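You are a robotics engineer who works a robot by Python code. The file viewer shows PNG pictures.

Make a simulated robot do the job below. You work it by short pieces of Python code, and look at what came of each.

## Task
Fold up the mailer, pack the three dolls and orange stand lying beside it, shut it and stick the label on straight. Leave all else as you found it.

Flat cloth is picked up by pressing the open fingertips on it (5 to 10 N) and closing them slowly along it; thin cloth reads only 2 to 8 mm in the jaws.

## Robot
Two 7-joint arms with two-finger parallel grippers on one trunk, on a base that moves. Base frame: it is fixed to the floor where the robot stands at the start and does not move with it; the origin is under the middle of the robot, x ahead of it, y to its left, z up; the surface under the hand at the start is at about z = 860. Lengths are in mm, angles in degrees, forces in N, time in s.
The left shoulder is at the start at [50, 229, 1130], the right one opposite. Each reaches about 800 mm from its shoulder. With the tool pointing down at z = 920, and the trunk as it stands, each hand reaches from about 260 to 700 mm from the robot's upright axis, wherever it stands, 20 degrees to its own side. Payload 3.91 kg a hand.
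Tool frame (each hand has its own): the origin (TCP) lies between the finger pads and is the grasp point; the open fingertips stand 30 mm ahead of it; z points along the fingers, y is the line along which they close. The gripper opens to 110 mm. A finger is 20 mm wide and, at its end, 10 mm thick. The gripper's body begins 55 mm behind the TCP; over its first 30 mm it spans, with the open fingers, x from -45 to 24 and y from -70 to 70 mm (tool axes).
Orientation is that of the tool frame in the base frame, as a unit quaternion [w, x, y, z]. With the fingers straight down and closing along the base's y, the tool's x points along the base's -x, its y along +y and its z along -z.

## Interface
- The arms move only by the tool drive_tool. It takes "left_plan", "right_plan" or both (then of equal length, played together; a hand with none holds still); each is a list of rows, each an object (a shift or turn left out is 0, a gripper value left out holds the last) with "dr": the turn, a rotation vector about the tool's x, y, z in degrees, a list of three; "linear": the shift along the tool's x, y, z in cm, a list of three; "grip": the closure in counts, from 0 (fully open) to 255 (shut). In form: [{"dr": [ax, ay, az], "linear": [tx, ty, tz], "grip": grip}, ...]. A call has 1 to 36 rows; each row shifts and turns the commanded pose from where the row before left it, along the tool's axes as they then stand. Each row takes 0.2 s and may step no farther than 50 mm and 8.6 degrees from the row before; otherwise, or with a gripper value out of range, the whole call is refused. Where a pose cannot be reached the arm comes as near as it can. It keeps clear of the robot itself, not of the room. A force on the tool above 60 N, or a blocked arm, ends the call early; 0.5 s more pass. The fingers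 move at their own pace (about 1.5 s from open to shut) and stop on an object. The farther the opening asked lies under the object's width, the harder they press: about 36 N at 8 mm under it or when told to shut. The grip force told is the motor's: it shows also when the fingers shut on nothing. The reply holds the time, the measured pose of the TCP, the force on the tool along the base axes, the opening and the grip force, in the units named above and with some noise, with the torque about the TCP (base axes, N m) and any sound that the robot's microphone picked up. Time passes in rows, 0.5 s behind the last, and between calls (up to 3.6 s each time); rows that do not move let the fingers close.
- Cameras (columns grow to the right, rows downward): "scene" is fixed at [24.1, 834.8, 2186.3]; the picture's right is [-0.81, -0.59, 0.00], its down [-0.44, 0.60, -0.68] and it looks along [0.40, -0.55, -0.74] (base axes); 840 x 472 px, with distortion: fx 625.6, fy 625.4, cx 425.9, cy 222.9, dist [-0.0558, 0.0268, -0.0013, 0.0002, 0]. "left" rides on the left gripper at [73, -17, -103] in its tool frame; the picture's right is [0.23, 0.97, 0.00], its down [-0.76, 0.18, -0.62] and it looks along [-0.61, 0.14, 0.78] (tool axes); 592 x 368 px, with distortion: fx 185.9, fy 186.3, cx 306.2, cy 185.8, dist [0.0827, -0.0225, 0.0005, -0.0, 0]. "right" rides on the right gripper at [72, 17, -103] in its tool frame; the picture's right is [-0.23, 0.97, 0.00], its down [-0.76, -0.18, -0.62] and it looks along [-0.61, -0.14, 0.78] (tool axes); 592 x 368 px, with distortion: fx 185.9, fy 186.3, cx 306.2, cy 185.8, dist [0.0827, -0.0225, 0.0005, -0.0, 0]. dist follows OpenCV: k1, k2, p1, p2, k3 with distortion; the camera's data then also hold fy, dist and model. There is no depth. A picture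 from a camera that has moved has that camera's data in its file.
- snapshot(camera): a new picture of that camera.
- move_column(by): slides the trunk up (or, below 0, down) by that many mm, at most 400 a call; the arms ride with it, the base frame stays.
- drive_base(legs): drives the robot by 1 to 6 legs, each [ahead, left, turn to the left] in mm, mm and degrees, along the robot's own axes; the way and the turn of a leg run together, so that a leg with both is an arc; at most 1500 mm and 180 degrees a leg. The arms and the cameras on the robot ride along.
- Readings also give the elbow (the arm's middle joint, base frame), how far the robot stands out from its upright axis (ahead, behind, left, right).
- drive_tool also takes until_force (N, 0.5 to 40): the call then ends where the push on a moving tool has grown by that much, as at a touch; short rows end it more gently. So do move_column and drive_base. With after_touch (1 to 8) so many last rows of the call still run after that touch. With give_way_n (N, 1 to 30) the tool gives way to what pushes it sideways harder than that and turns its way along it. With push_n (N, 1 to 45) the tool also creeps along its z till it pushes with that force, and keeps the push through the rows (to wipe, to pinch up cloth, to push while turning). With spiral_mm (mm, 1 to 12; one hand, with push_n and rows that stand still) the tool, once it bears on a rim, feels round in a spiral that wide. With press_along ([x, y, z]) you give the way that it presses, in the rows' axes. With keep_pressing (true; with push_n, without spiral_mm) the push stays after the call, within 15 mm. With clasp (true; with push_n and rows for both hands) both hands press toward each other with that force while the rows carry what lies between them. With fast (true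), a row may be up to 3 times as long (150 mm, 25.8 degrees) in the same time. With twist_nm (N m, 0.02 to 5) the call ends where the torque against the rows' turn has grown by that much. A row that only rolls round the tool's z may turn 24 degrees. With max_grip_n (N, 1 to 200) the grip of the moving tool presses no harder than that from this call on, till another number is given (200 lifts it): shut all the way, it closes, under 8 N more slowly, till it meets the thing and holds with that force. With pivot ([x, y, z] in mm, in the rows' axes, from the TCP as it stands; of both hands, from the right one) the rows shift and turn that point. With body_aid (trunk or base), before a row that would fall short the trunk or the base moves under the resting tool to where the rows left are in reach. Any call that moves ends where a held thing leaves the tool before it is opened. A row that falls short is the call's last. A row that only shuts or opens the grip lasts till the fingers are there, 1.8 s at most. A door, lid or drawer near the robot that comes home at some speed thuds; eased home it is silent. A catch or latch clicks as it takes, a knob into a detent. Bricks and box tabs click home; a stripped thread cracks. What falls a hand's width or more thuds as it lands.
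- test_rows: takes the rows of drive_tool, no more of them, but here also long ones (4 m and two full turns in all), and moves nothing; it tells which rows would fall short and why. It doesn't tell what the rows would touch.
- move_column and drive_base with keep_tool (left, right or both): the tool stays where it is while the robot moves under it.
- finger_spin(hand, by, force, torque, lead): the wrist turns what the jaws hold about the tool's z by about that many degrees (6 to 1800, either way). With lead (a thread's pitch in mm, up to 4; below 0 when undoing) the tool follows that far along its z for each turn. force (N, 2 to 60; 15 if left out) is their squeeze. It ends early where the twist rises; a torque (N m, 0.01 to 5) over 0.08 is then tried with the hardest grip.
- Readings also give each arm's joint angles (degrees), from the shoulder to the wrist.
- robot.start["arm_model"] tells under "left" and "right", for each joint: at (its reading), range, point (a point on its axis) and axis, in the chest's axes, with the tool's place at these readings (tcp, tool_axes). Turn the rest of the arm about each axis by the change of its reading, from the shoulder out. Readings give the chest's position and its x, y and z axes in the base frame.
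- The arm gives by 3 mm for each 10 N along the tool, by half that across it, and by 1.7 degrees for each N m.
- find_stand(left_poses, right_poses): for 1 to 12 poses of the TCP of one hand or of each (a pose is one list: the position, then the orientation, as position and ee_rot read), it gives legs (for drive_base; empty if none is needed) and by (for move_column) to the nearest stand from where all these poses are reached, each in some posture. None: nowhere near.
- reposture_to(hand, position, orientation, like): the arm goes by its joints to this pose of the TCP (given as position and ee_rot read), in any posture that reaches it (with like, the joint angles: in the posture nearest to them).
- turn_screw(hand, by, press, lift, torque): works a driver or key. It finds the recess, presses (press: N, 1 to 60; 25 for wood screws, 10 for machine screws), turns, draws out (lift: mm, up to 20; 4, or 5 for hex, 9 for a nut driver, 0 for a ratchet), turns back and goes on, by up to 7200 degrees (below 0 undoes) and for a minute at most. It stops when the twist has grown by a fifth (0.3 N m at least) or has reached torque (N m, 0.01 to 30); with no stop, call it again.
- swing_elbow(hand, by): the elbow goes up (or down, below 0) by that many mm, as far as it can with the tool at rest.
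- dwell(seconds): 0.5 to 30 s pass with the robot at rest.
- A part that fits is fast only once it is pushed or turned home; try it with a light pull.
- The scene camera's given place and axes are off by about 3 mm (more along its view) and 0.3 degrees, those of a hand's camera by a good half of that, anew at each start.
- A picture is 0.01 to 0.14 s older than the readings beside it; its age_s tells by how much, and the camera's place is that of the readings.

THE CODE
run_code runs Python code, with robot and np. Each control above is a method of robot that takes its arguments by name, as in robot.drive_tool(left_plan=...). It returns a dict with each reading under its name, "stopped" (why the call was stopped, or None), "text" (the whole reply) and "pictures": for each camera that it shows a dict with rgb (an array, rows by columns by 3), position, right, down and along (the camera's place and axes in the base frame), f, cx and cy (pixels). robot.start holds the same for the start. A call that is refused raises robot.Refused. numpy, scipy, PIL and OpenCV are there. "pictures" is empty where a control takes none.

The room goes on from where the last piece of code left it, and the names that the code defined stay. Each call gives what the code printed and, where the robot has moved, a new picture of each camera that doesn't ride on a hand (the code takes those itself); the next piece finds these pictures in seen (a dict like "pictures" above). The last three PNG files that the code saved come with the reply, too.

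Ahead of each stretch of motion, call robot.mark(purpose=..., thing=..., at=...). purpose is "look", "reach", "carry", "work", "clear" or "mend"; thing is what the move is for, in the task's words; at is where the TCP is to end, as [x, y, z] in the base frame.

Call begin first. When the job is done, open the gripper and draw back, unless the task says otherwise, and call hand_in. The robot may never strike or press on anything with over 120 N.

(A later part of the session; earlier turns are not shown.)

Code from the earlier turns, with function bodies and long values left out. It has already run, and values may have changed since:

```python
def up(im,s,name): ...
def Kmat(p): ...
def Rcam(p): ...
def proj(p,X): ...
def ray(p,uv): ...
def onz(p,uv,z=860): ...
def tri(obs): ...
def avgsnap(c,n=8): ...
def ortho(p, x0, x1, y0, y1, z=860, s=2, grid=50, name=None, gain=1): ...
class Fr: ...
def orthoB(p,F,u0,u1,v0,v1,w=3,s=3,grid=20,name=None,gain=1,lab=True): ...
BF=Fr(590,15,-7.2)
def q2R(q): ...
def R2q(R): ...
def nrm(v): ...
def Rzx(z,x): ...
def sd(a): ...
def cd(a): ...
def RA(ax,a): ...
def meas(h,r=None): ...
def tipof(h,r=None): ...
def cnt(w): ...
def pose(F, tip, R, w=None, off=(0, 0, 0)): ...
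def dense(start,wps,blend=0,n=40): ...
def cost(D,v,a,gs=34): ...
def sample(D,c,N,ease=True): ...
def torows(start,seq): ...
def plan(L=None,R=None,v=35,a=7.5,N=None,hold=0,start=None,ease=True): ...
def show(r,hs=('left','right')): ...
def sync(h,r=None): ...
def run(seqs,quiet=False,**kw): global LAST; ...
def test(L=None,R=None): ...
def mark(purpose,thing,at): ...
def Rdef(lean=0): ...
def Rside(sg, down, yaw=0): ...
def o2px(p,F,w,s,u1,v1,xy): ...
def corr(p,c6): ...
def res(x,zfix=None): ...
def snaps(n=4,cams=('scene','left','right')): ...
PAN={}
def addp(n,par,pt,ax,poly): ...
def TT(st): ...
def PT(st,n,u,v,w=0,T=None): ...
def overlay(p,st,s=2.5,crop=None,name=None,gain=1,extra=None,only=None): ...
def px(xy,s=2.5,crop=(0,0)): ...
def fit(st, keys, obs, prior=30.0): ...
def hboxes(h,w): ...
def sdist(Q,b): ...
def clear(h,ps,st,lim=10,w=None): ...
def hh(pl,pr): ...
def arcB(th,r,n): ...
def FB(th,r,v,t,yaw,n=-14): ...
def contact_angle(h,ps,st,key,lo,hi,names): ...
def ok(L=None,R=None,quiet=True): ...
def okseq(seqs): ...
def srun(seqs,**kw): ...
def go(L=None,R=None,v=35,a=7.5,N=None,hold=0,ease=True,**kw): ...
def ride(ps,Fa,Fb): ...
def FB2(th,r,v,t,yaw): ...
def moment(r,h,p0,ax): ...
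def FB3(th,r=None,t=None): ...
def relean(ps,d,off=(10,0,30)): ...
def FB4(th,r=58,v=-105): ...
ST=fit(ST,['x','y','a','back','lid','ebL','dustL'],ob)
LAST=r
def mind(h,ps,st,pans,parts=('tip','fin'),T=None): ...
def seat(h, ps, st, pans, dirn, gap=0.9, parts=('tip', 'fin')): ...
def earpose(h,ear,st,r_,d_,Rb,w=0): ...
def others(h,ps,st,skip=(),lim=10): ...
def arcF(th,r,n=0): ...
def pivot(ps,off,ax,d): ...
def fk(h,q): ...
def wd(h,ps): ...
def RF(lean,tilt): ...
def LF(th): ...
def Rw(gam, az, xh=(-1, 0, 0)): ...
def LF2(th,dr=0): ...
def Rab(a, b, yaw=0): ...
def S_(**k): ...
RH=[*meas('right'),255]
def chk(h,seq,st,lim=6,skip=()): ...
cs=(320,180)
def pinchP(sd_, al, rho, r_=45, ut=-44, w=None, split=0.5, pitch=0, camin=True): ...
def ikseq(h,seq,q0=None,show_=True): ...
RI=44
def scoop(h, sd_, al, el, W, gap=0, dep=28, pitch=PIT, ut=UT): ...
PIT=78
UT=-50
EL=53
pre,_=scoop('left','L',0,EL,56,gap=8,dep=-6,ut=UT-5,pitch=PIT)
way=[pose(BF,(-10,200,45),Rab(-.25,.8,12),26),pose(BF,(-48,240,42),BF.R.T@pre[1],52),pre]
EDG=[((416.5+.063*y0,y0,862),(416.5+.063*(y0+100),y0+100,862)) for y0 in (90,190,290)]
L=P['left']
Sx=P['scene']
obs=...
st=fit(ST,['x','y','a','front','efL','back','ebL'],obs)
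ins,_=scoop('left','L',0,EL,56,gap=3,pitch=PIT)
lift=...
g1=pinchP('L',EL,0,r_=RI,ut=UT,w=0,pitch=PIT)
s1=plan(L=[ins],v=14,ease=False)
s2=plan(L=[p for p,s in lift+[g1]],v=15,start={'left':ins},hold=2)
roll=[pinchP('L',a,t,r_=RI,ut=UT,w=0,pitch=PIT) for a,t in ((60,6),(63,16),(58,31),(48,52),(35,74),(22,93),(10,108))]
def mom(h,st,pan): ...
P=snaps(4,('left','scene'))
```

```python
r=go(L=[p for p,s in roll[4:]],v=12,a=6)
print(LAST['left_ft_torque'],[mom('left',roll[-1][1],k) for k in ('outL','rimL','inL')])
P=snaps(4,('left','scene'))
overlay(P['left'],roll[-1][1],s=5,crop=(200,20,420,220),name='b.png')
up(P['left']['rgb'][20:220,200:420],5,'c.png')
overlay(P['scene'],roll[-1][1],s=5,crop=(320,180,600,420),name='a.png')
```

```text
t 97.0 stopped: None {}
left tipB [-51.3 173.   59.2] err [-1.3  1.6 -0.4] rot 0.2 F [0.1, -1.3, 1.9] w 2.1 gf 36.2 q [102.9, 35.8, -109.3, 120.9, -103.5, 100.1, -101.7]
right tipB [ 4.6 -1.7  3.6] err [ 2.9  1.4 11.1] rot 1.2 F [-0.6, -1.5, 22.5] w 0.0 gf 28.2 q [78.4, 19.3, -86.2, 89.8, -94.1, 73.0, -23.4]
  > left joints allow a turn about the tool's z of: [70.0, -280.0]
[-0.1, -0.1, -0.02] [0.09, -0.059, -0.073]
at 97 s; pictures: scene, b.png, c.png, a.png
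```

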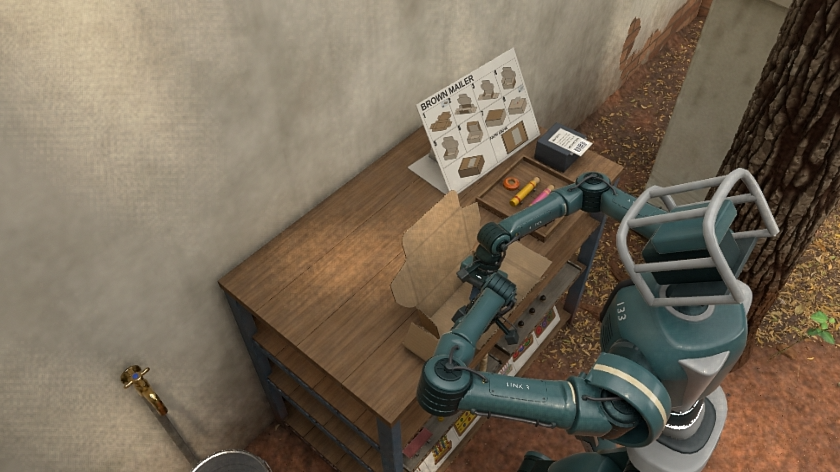

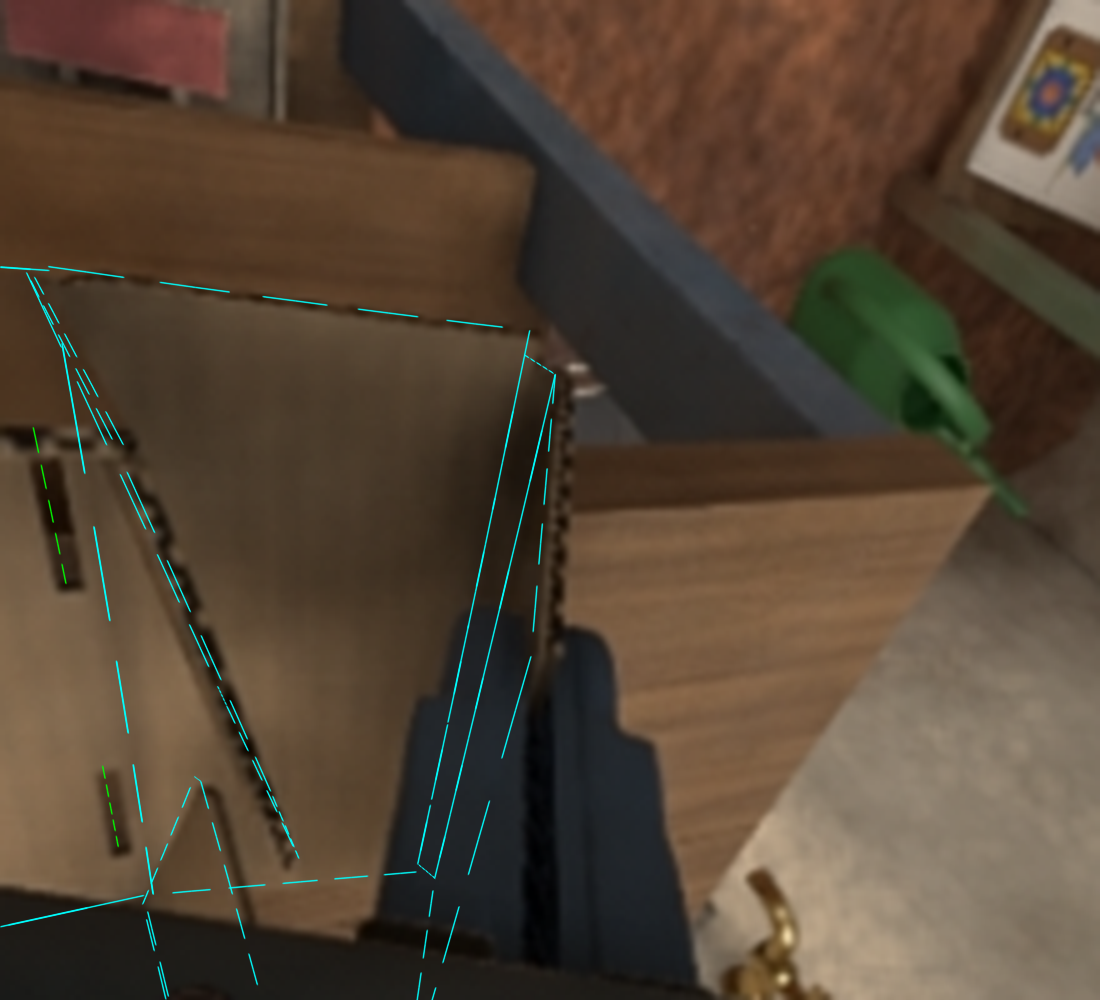

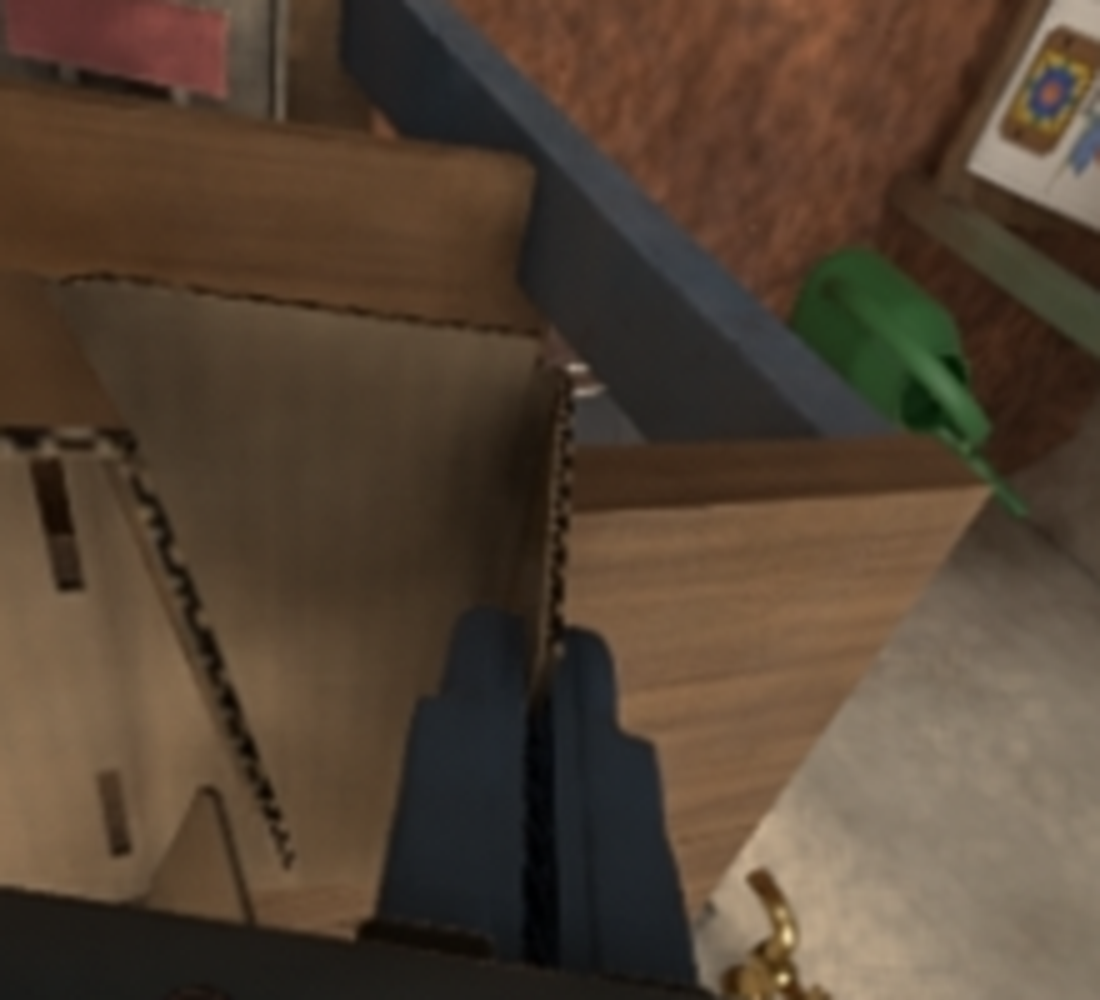

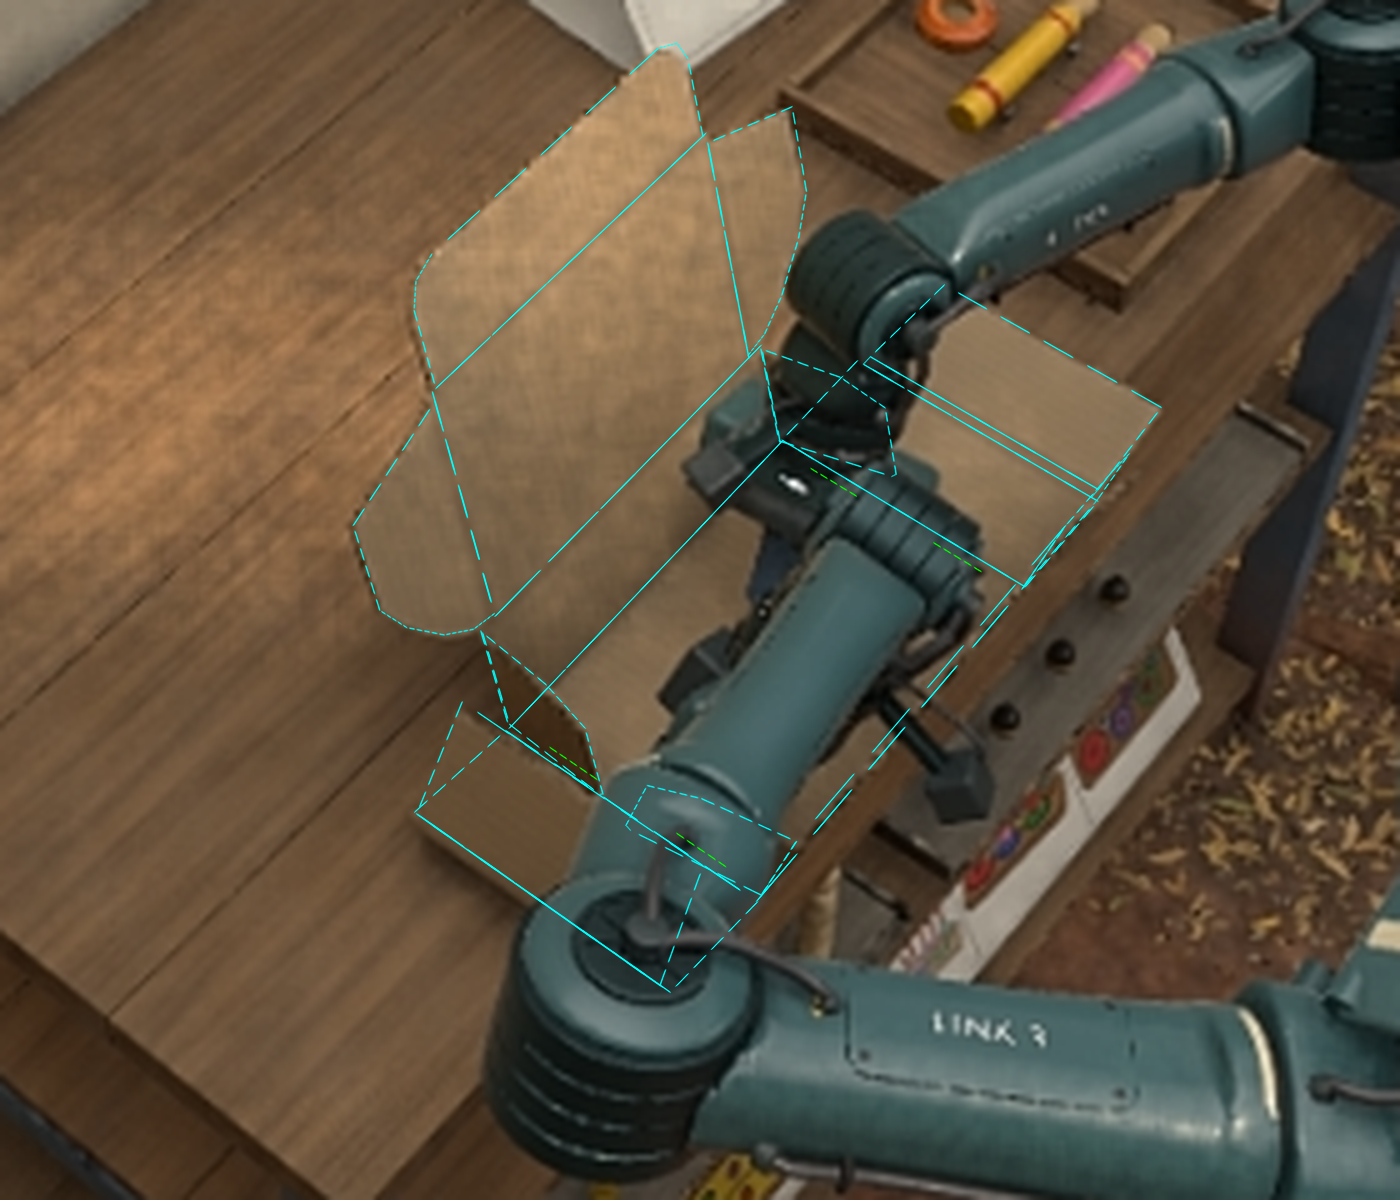

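```python
def two(sd_,O,tau,W,u=-14,lean=12):
    # O: (|v|,w) of the outer finger's pad edge at its tip; tau: outward tilt
    sv=1 if sd_=='L' else -1
    Rb=RA([1,0,0],-sv*tau)@Rdef(lean)
    c=np.array([u,sv*(O[0]-W/2*cd(tau)),O[1]+W/2*sd(tau)])
    return pose(BF,c,Rb,W)
def side(sd_,al,rho,split=.5,**k): return S_(**{'out'+sd_:al,'rim'+sd_:rho*split,'in'+sd_:rho*(1-split)},**k)
un=[pinchP('L',a,t,r_=RI,ut=UT,w=0,pitch=PIT)[0] for a,t in ((17,85),(24,62))]
rel=pinchP('L',25,56,r_=RI,ut=UT,w=14,pitch=PIT)[0]
P1=two('L',(212,70),17,40,u=-44)
st=side('L',24,57)
print(BF.B(rel[0]+30*rel[1][:,2]).round(0),others('left',P1,st,(),15))
s1=plan(L=un,v=15,a=7.5,ease=False); s2=plan(L=[rel,P1],v=12,a=5,start={'left':un[-1]},ease=False)
print([s[2] for s in s1['left']+s2['left']])
mark('work','left side wall of the mailer',P1[0])
r=srun({'left':s1['left']+s2['left']})
P=snaps(4,('left','scene'))
overlay(P['left'],st,s=2.5,name='b.png')
overlay(P['scene'],st,s=5,crop=(320,180,600,420),name='a.png')
```

```text
[-50. 195.  81.] []
[255, 255, 255, 255, 255, 225, 194, 162]
t 99.2 stopped: None {}
left tipB [-45.6 194.6  75.6] err [-1.6  1.7 -0.2] rot 0.4 F [0.5, 1.1, -1.0] w 40.0 gf 0.0 q [97.1, 70.5, -97.0, 121.4, -86.1, 68.1, -130.6]
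right tipB [ 4.7 -1.7  3.6] err [ 3.   1.4 11.1] rot 1.2 F [-0.9, -2.7, 20.6] w 0.0 gf 28.0 q [78.4, 19.3, -86.2, 89.8, -94.1, 73.1, -23.4]
  > left joints allow a turn about the tool's z of: [40.0, -300.0]
at 99 s; pictures: scene, b.png, a.png
```

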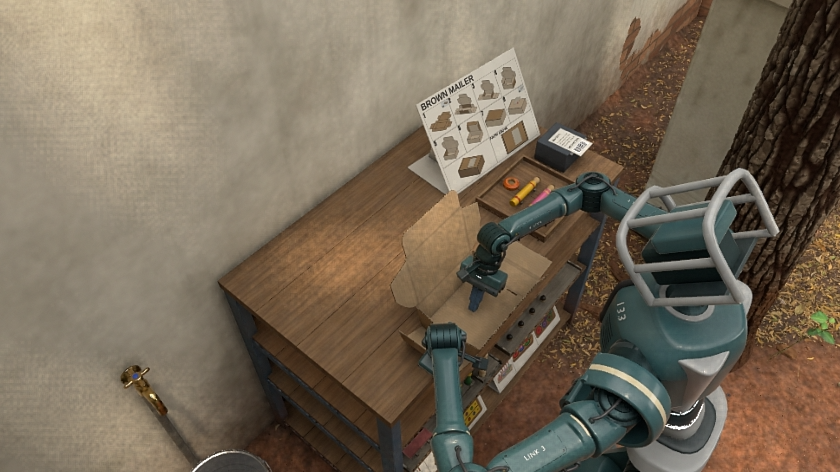

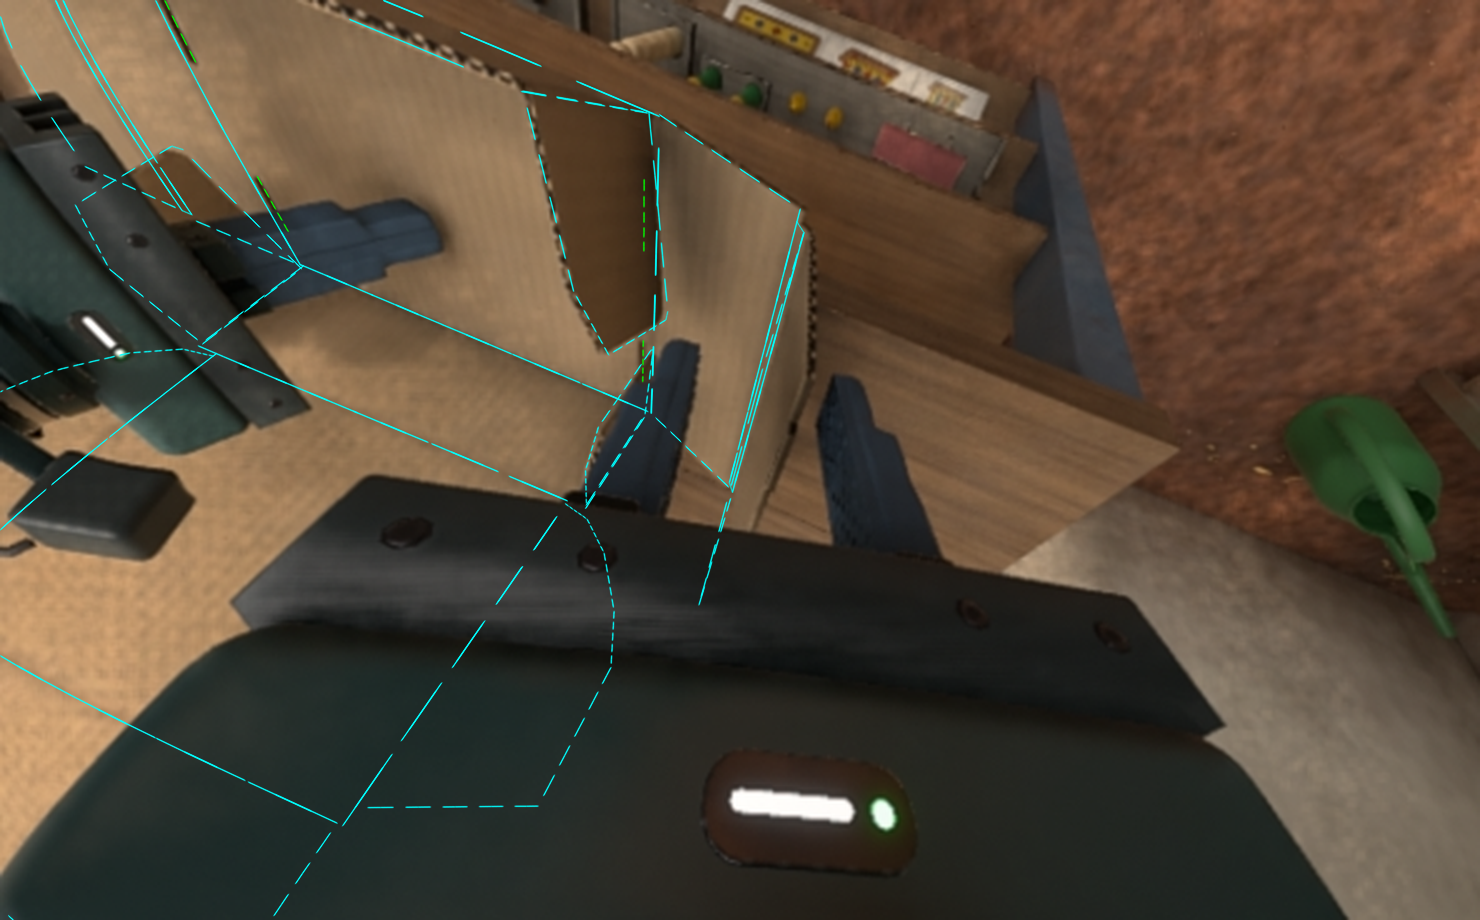

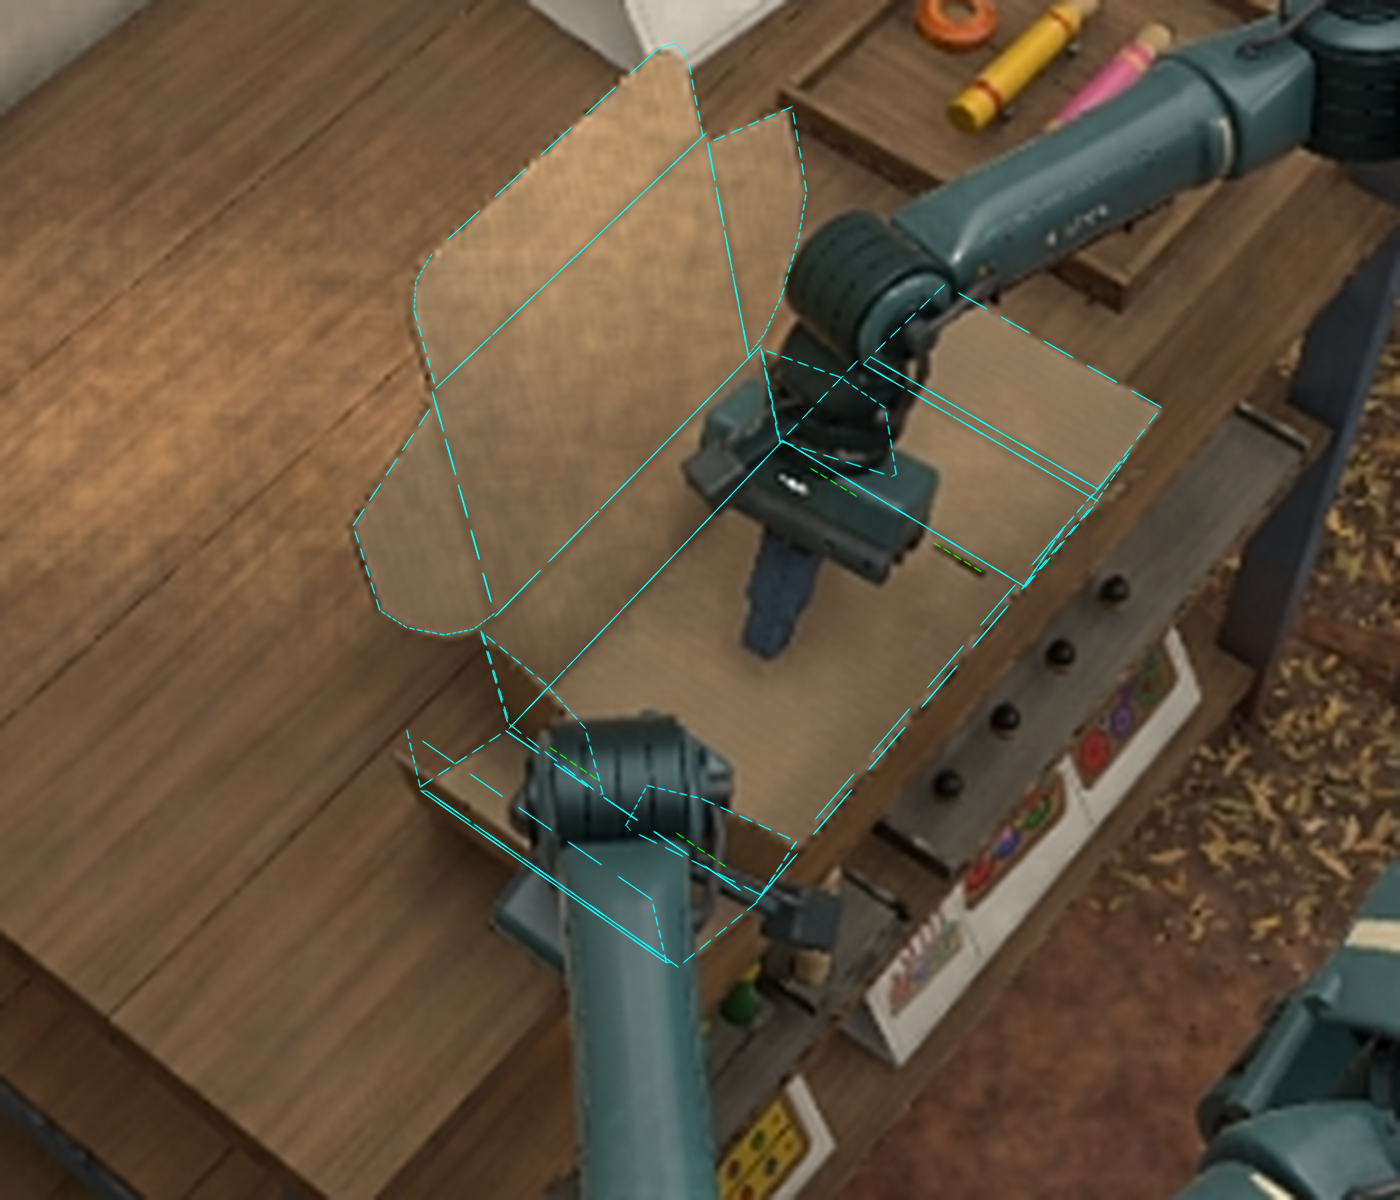

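```python
L=P['left']; Sx=P['scene']
obs=[(L,'outL',-77.5,189.5,px((803,210))),(L,'inL',-70.8,265.8,px((809,381))),(L,'efL',-79.3,115.3,px((655,114))),(L,'efL',-129.8,188,px((606,352))),(L,'efL',-146,115.3,px((522,86))),
(Sx,'inL',70.8,265.8,px((396,758),5,cs)),(Sx,'inR',-70.8,-265.8,px((1160,407),5,cs)),(Sx,'dustL',269,170,px((352,535),5,cs)),(Sx,'dustR',269,-170,px((793,110),5,cs))]
st=fit(side('L',24,46),['x','y','a','front','efL','back','outL','rimL','inL'],obs,prior=10)
ST.update(st); BF.set(ST['x'],ST['y'],ST['a'],862)
def Oarc(al,ro,n=1.8): return (118.3+ro*cd(al)+n*sd(al),1.8+ro*sd(al)-n*cd(al))
LN=22
way=[two('L',(208,45),36,66,u=-36,lean=16),two('L',(194,26),54,92,u=-26,lean=20),two('L',(178,21),60,100,u=-20,lean=LN)]
s1=plan(L=way,v=25,a=7.5)
print(len(s1['left']),chk('left',s1['left'],ST,10))
rho0=ST['rimL']+ST['inL']
rs=[(two('L',Oarc(a,ro),t,W,u=u_,lean=LN),side('L',a,rho0)) for a,ro,t,W,u_ in ((30,63,60,100,-18),(45,62,60,100,-16),(60,62,61,102,-14),(75,62,62,102,-14),(87,62,63,102,-14))]
for ps,st in rs: print(st['outL'],wd('left',ps),clear('left',ps,st,14)[:4],hh(ps,RH)[0])
print(ok(way+[p for p,s in rs]))
_=ikseq('left',way+[p for p,s in rs])
```

```text
{'x': 456.0, 'y': 35.6, 'a': -2.2, 'front': 75.7, 'efL': 76.3, 'back': 76.6, 'outL': 24.6, 'rimL': 24.1, 'inL': 23.8} res [-0.1 -0.3  0.1 -0.2 -1.2 -0.4 -0.1  0.6  2.  -0.1 -1.1 -1.6 -0.5  0.1  0.6 -0.9 -0.2 -0.1]
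8 [(6, (7.4, 'tip+', 'outL', (-33, 189))), (7, (3.1, 'body', 'inL', (-70, 265)))]
30 361 [(0.9, 'tip+', 'outL', (-29, 186)), (1.0, 'tip+', 'rimL', (-19, 189)), (4.0, 'tip+', 'inL', (-21, 196)), (5.8, 'fin+', 'inL', (-37, 196))] (75.3, 'tip-', 'cam')
45 356 [(0.4, 'tip+', 'outL', (-25, 178)), (3.5, 'tip+', 'rimL', (-9, 189)), (8.0, 'tip+', 'inL', (-17, 196)), (9.2, 'fin+', 'rimL', (-35, 196))] (62.1, 'tip-', 'cam')
60 352 [(-0.3, 'tip+', 'outL', (-21, 178)), (5.7, 'tip+', 'rimL', (-21, 189)), (11.6, 'tip+', 'inL', (-21, 196)), (12.9, 'fin+', 'rimL', (-33, 189))] (49.4, 'tip-', 'cam')
75 347 [(-0.4, 'tip+', 'outL', (-21, 178)), (1.1, 'tip+', 'efL', (-119, 188)), (7.6, 'tip+', 'rimL', (-9, 189))] (38.6, 'tip-', 'cam')
87 344 [(-4.5, 'tip+', 'efL', (-122, 187)), (-0.7, 'tip+', 'outL', (-21, 178)), (8.7, 'tip+', 'rimL', (-25, 189)), (9.3, 'fin+', 'efL', (-134, 179))] (29.8, 'tip-', 'cam')
True
[  93.   77. -101.  119.  -73.   48. -144.] 0.0 [ 136.  527. 1137.]
[  87.   79. -104.  115.  -46.   34. -169.] 0.0 [ 124.  530. 1128.]
[  65.   78.  -83.  114.  -43.   31. -172.] 0.3 [ 123.  529. 1104.]
[  66.   78.  -83.  115.  -45.   32. -169.] 0.0 [ 125.  528. 1106.]
[  68.   77.  -82.  116.  -49.   32. -163.] 0.0 [ 130.  527. 1106.]
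[  69.   76.  -81.  117.  -50.   31. -159.] 0.0 [ 136.  525. 1105.]
[  69.   75.  -81.  118.  -52.   30. -156.] 0.0 [ 143.  523. 1104.]
[  69.   73.  -81.  119.  -54.   28. -153.] 0.0 [ 149.  521. 1101.]
at 99 s; pictures: scene
```

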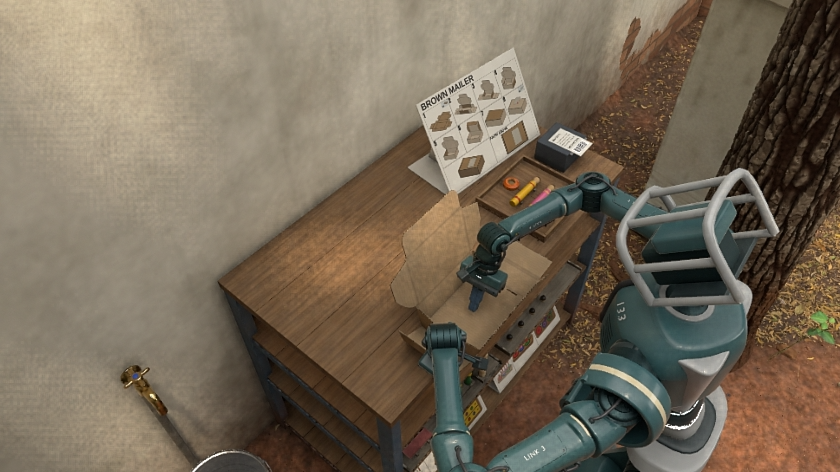

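```python
way[-1]=two('L',(179,21.5),60,100,u=-20,lean=LN)
s1=plan(L=way,v=25,a=7.5,ease=False)
rs[-1]=(two('L',Oarc(86,62),63,102,u=-14,lean=LN),side('L',86,rho0))
s2=plan(L=[p for p,s in rs],v=12,start={'left':way[-1]})
mark('work','left side wall of the mailer',rs[-1][0][0])
r=srun({'left':s1['left']+s2['left']})
st=side('L',85,rho0,efL=86,ebL=86)
P=snaps(4,('left','scene','right'))
overlay(P['left'],st,s=2.5,name='b.png')
up(P['left']['rgb'][0:220,150:450],5,'c.png')
overlay(P['scene'],st,s=5,crop=(320,180,600,420),name='a.png')
```

```text
t 102.6 stopped: None {}
left tipB [-14.2 103.4 110.5] err [-0.   2.1  1.7] rot 0.5 F [-0.2, 1.5, 0.4] w 101.5 gf 0.4 q [75.5, 74.3, -87.0, 119.4, -51.0, 27.8, -155.2]
right tipB [ 4.5 -3.4  3.6] err [ 3.   1.4 11.1] rot 1.2 F [-0.5, -2.4, 21.2] w 0.0 gf 28.4 q [78.8, 19.3, -85.9, 90.0, -93.7, 73.5, -23.3]
  > left joints allow a turn about the tool's z of: [20.0, -360.0]
at 103 s; pictures: scene, b.png, c.png, a.png
```

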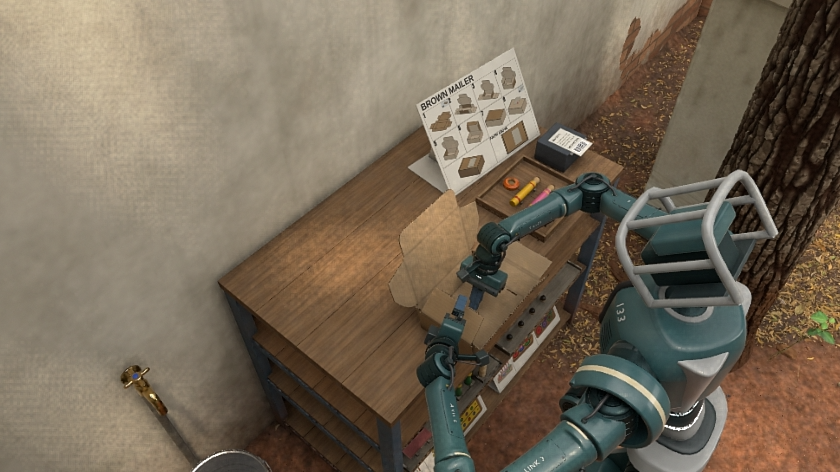

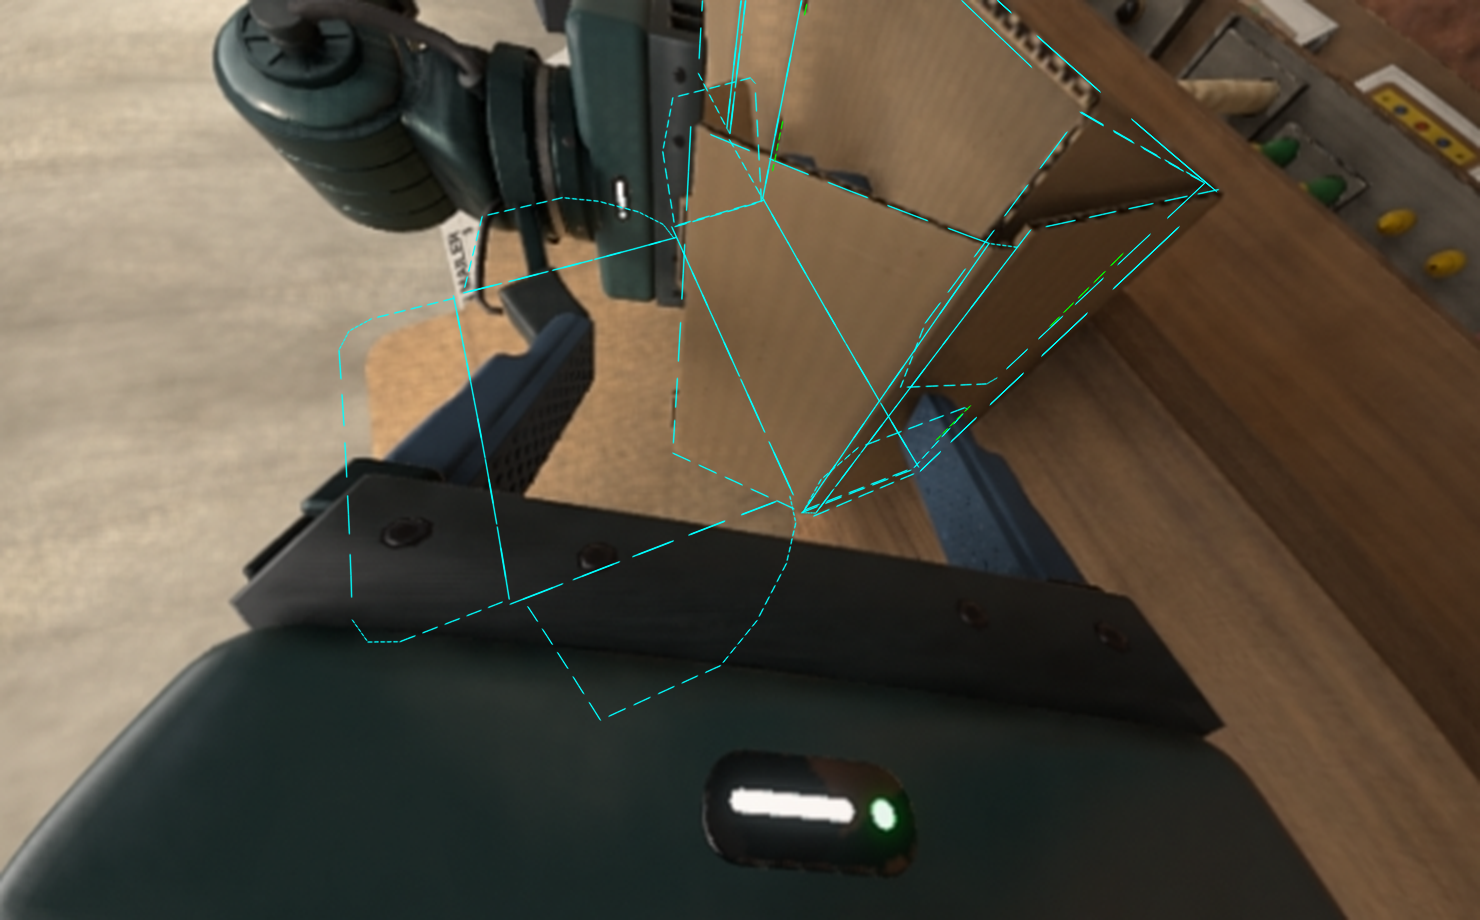

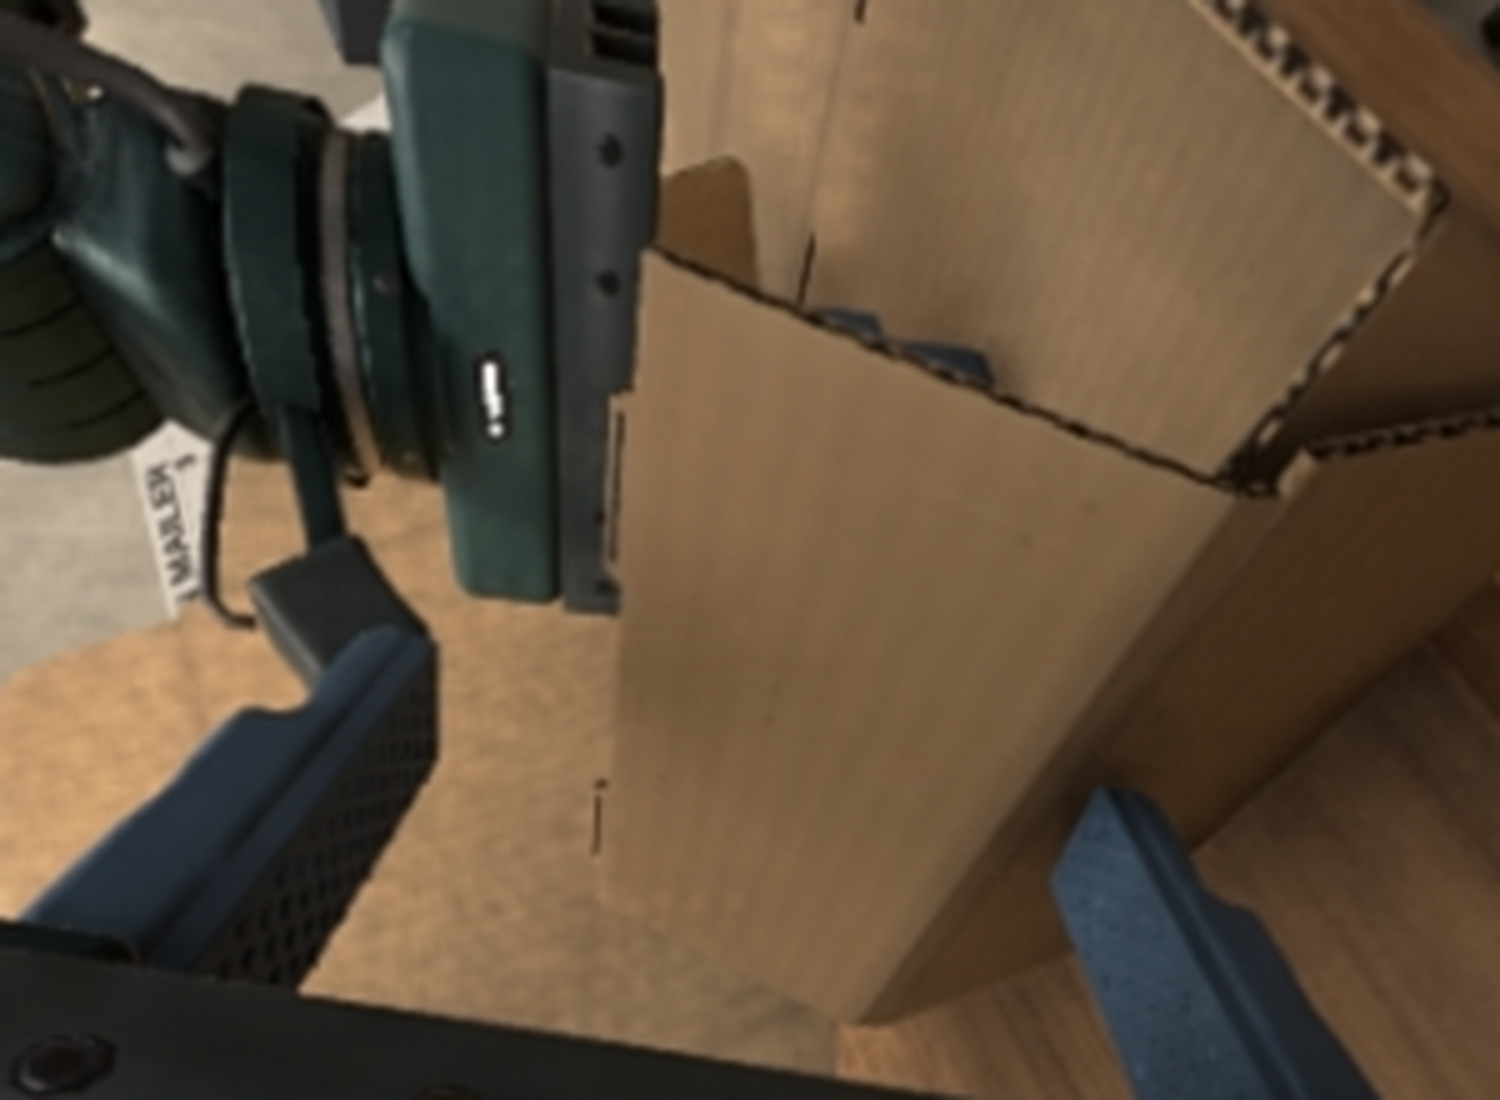

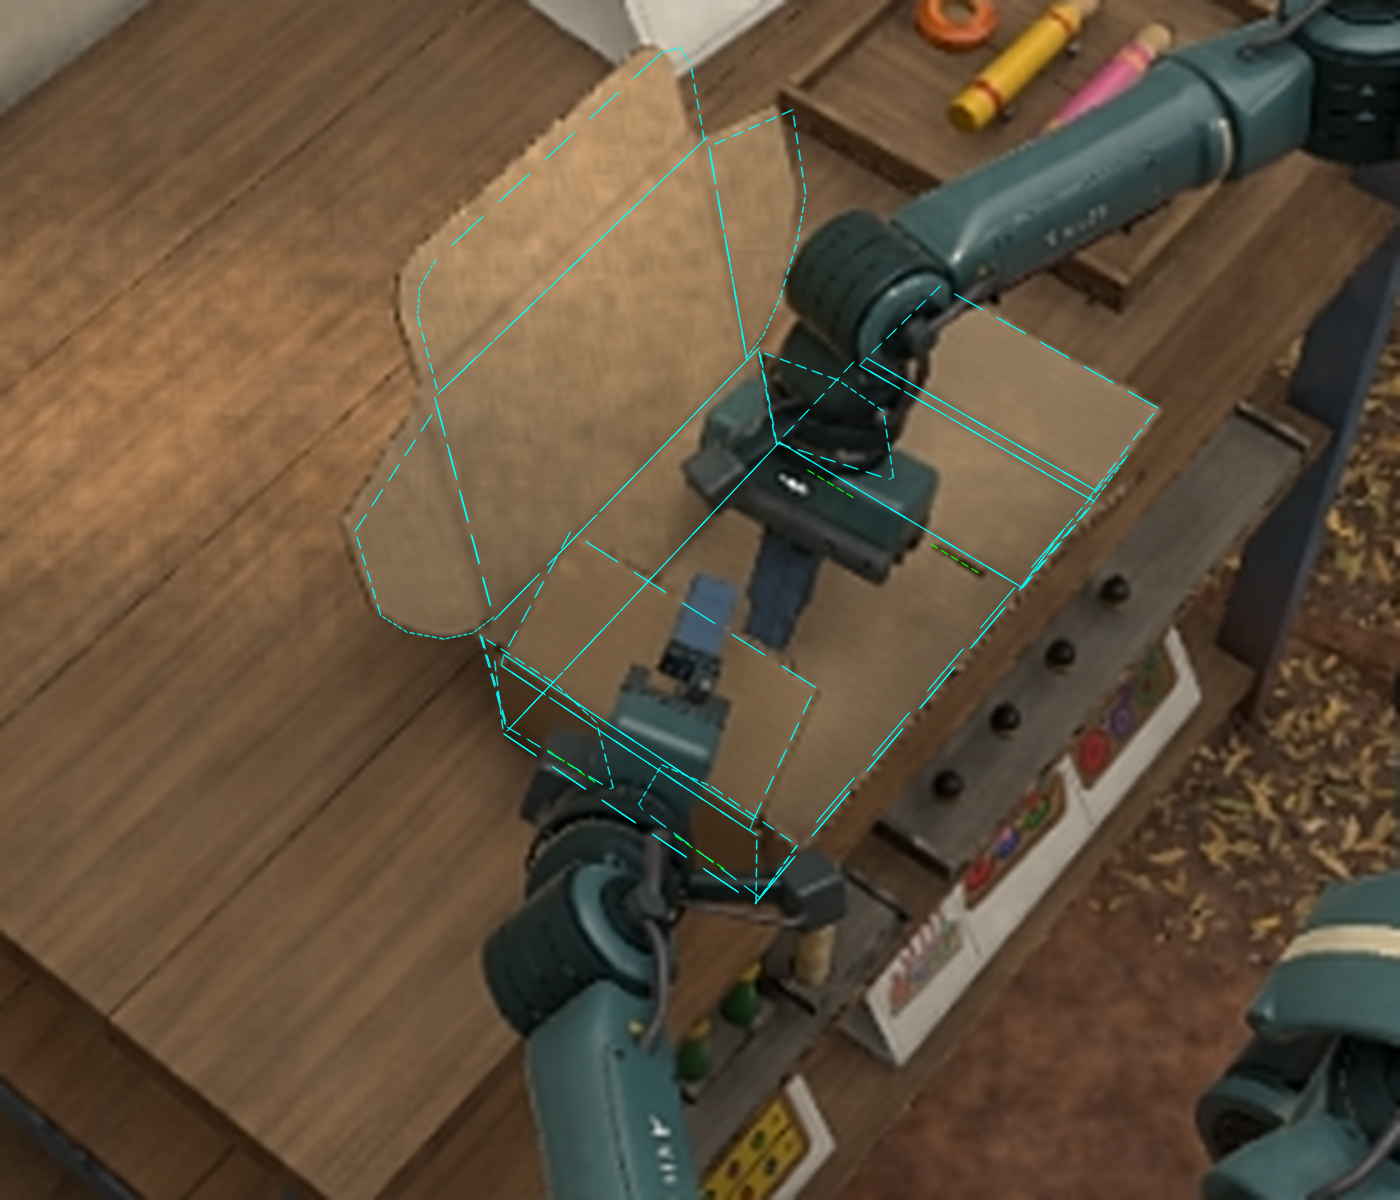

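```python
def rollpose(sd_,al,th,W,ri=45,u=-14,lean=12,dv=-1.3,**k):
    st=side(sd_,al,th-al,**k); sv=1 if sd_=='L' else -1
    T_=BF.B(PT(st,'in'+sd_,0,sv*(196.3+ri),-1.8))[1:]*[sv,1]
    best=None
    for ro in np.arange(15,72,.1):
        O=np.array(Oarc(al,ro))
        if O[1]>T_[1]+3: break
        e=abs(np.linalg.norm(O-T_)-W)
        if best is None or e<best[0]: best=(e,O,ro)
    e,O,ro=best; tau=np.degrees(np.arctan2(T_[1]-O[1],O[0]-T_[0]))
    return two(sd_,(O[0]+dv,O[1]),tau,W,u=u,lean=lean),st,(round(e,1),round(ro),round(tau))
ST.update(front=73,back=73.5,efL=89,ebL=89)
A0=[two('L',np.array(Oarc(88.5,63))+[-1.2,0],64,W,u=-14,lean=LN) for W in (80,61)]
for ps in A0: print(clear('left',ps,side('L',88.5,rho0),8))
RL=[]
for th,W,ri,ln in ((137,60,44,21),(150,60,45,19),(165,60,45,17),(180,60,45,15),(192,56,45,14),(204,51,45,13),(216,45,45,12),(227,39,45,12),(237,33,45,12),(246,27,45,12),(254,21,45,12),(261,15,45,12),(268,10,45,12)):
    ps,st,inf=rollpose('L',89,th,W,ri,lean=ln); RL.append((ps,st))
    print(th,W,inf,wd('left',ps),[c for c in clear('left',ps,st,9)][:5],hh(ps,RH)[0])
print(ok(A0+[p for p,s in RL]))
```

```text
[(-1.3, 'tip+', 'outL', (-21, 178)), (1.3, 'tip+', 'efL', (-119, 188)), (7.4, 'tip+', 'rimL', (-13, 189))]
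[(-1.3, 'tip+', 'outL', (-21, 178)), (1.3, 'tip+', 'efL', (-119, 188)), (7.4, 'tip+', 'rimL', (-11, 189))]
137 60 (np.float64(0.0), 60, 54) 340 [(-1.6, 'tip-', 'inL', (-21, 244)), (-0.4, 'tip+', 'outL', (-21, 178)), (0.9, 'tip+', 'efL', (-118, 183)), (8.9, 'tip+', 'rimL', (-13, 189))] (43.8, 'tip-', 'cam')
150 60 (np.float64(0.0), 59, 44) 337 [(-1.3, 'tip-', 'inL', (-21, 244)), (0.1, 'tip+', 'outL', (-21, 178)), (1.5, 'tip+', 'efL', (-115, 188)), (8.2, 'tip+', 'rimL', (-9, 189))] (40.0, 'fin-', 'cam')
165 60 (np.float64(0.0), 55, 36) 339 [(-0.6, 'tip-', 'inL', (-21, 244)), (0.3, 'tip+', 'outL', (-17, 174)), (1.9, 'tip+', 'efL', (-111, 188))] (37.3, 'fin-', 'cam')
180 60 (np.float64(0.0), 46, 32) 345 [(0.2, 'tip-', 'inL', (-21, 244)), (0.4, 'tip+', 'outL', (-13, 166)), (2.1, 'tip+', 'efL', (-106, 179))] (39.4, 'fin-', 'cam')
192 56 (np.float64(0.0), 45, 24) 347 [(-0.6, 'tip+', 'outL', (-21, 162)), (0.6, 'tip-', 'inL', (-21, 244)), (1.6, 'tip+', 'efL', (-102, 179)), (8.3, 'fin+', 'outL', (-29, 182))] (24.5, 'body', 'cam')
204 51 (np.float64(0.0), 44, 17) 351 [(-0.3, 'tip+', 'outL', (-17, 162)), (1.0, 'tip-', 'inL', (-21, 244)), (1.8, 'tip+', 'efL', (-102, 179)), (5.6, 'fin+', 'outL', (-29, 182)), (7.7, 'fin+', 'rimL', (-9, 189))] (9.2, 'body', 'cam')
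216 45 (np.float64(0.0), 46, 5) 360 [(-0.3, 'tip+', 'outL', (-13, 166)), (1.0, 'fin+', 'outL', (-29, 186)), (1.4, 'tip-', 'inL', (-21, 244)), (1.7, 'fin+', 'rimL', (-29, 189)), (1.7, 'tip+', 'rimL', (-9, 189))] (4.8, 'body', 'cam')
227 39 (np.float64(0.6), 41, 1) 362 [(-0.5, 'fin+', 'outL', (-29, 189)), (-0.5, 'tip+', 'outL', (-13, 182)), (0.1, 'fin+', 'rimL', (-17, 189)), (1.7, 'tip-', 'inL', (-21, 244)), (2.0, 'tip+', 'efL', (-99, 188))] (7.0, 'body', 'cam')
237 33 (np.float64(0.7), 36, 1) 362 [(-0.3, 'fin+', 'outL', (-29, 189)), (-0.3, 'tip+', 'outL', (-17, 178)), (0.3, 'fin+', 'rimL', (-11, 189)), (1.9, 'tip-', 'inL', (-21, 244)), (2.1, 'tip+', 'efL', (-93, 188))] (8.0, 'body', 'cam')
246 27 (np.float64(0.7), 32, 1) 361 [(-0.3, 'fin+', 'outL', (-25, 174)), (-0.3, 'tip+', 'outL', (-21, 150)), (0.5, 'fin+', 'rimL', (-19, 189)), (1.9, 'tip-', 'inL', (-21, 240)), (2.0, 'tip+', 'efL', (-89, 188))] (9.4, 'body', 'cam')
254 21 (np.float64(0.9), 29, 1) 361 [(-0.4, 'fin+', 'outL', (-29, 189)), (-0.3, 'tip+', 'outL', (-13, 170)), (0.4, 'fin+', 'rimL', (-25, 189)), (1.6, 'tip-', 'inL', (-13, 240)), (2.0, 'tip+', 'efL', (-87, 188))] (9.3, 'body', 'cam')
261 15 (np.float64(1.6), 27, 1) 361 [(-0.4, 'fin+', 'outL', (-29, 189)), (-0.4, 'tip+', 'outL', (-13, 170)), (0.4, 'fin+', 'rimL', (-13, 189)), (0.8, 'tip-', 'inL', (-17, 240)), (1.9, 'tip+', 'efL', (-85, 188))] (10.0, 'body', 'cam')
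268 10 (np.float64(1.2), 26, 1) 360 [(-0.4, 'fin+', 'outL', (-29, 189)), (-0.4, 'tip+', 'outL', (-13, 166)), (0.4, 'fin+', 'rimL', (-21, 189)), (1.0, 'tip-', 'inL', (-17, 240)), (1.4, 'fin-', 'inL', (-25, 216))] (10.4, 'body', 'cam')
True
at 103 s; pictures: scene
```

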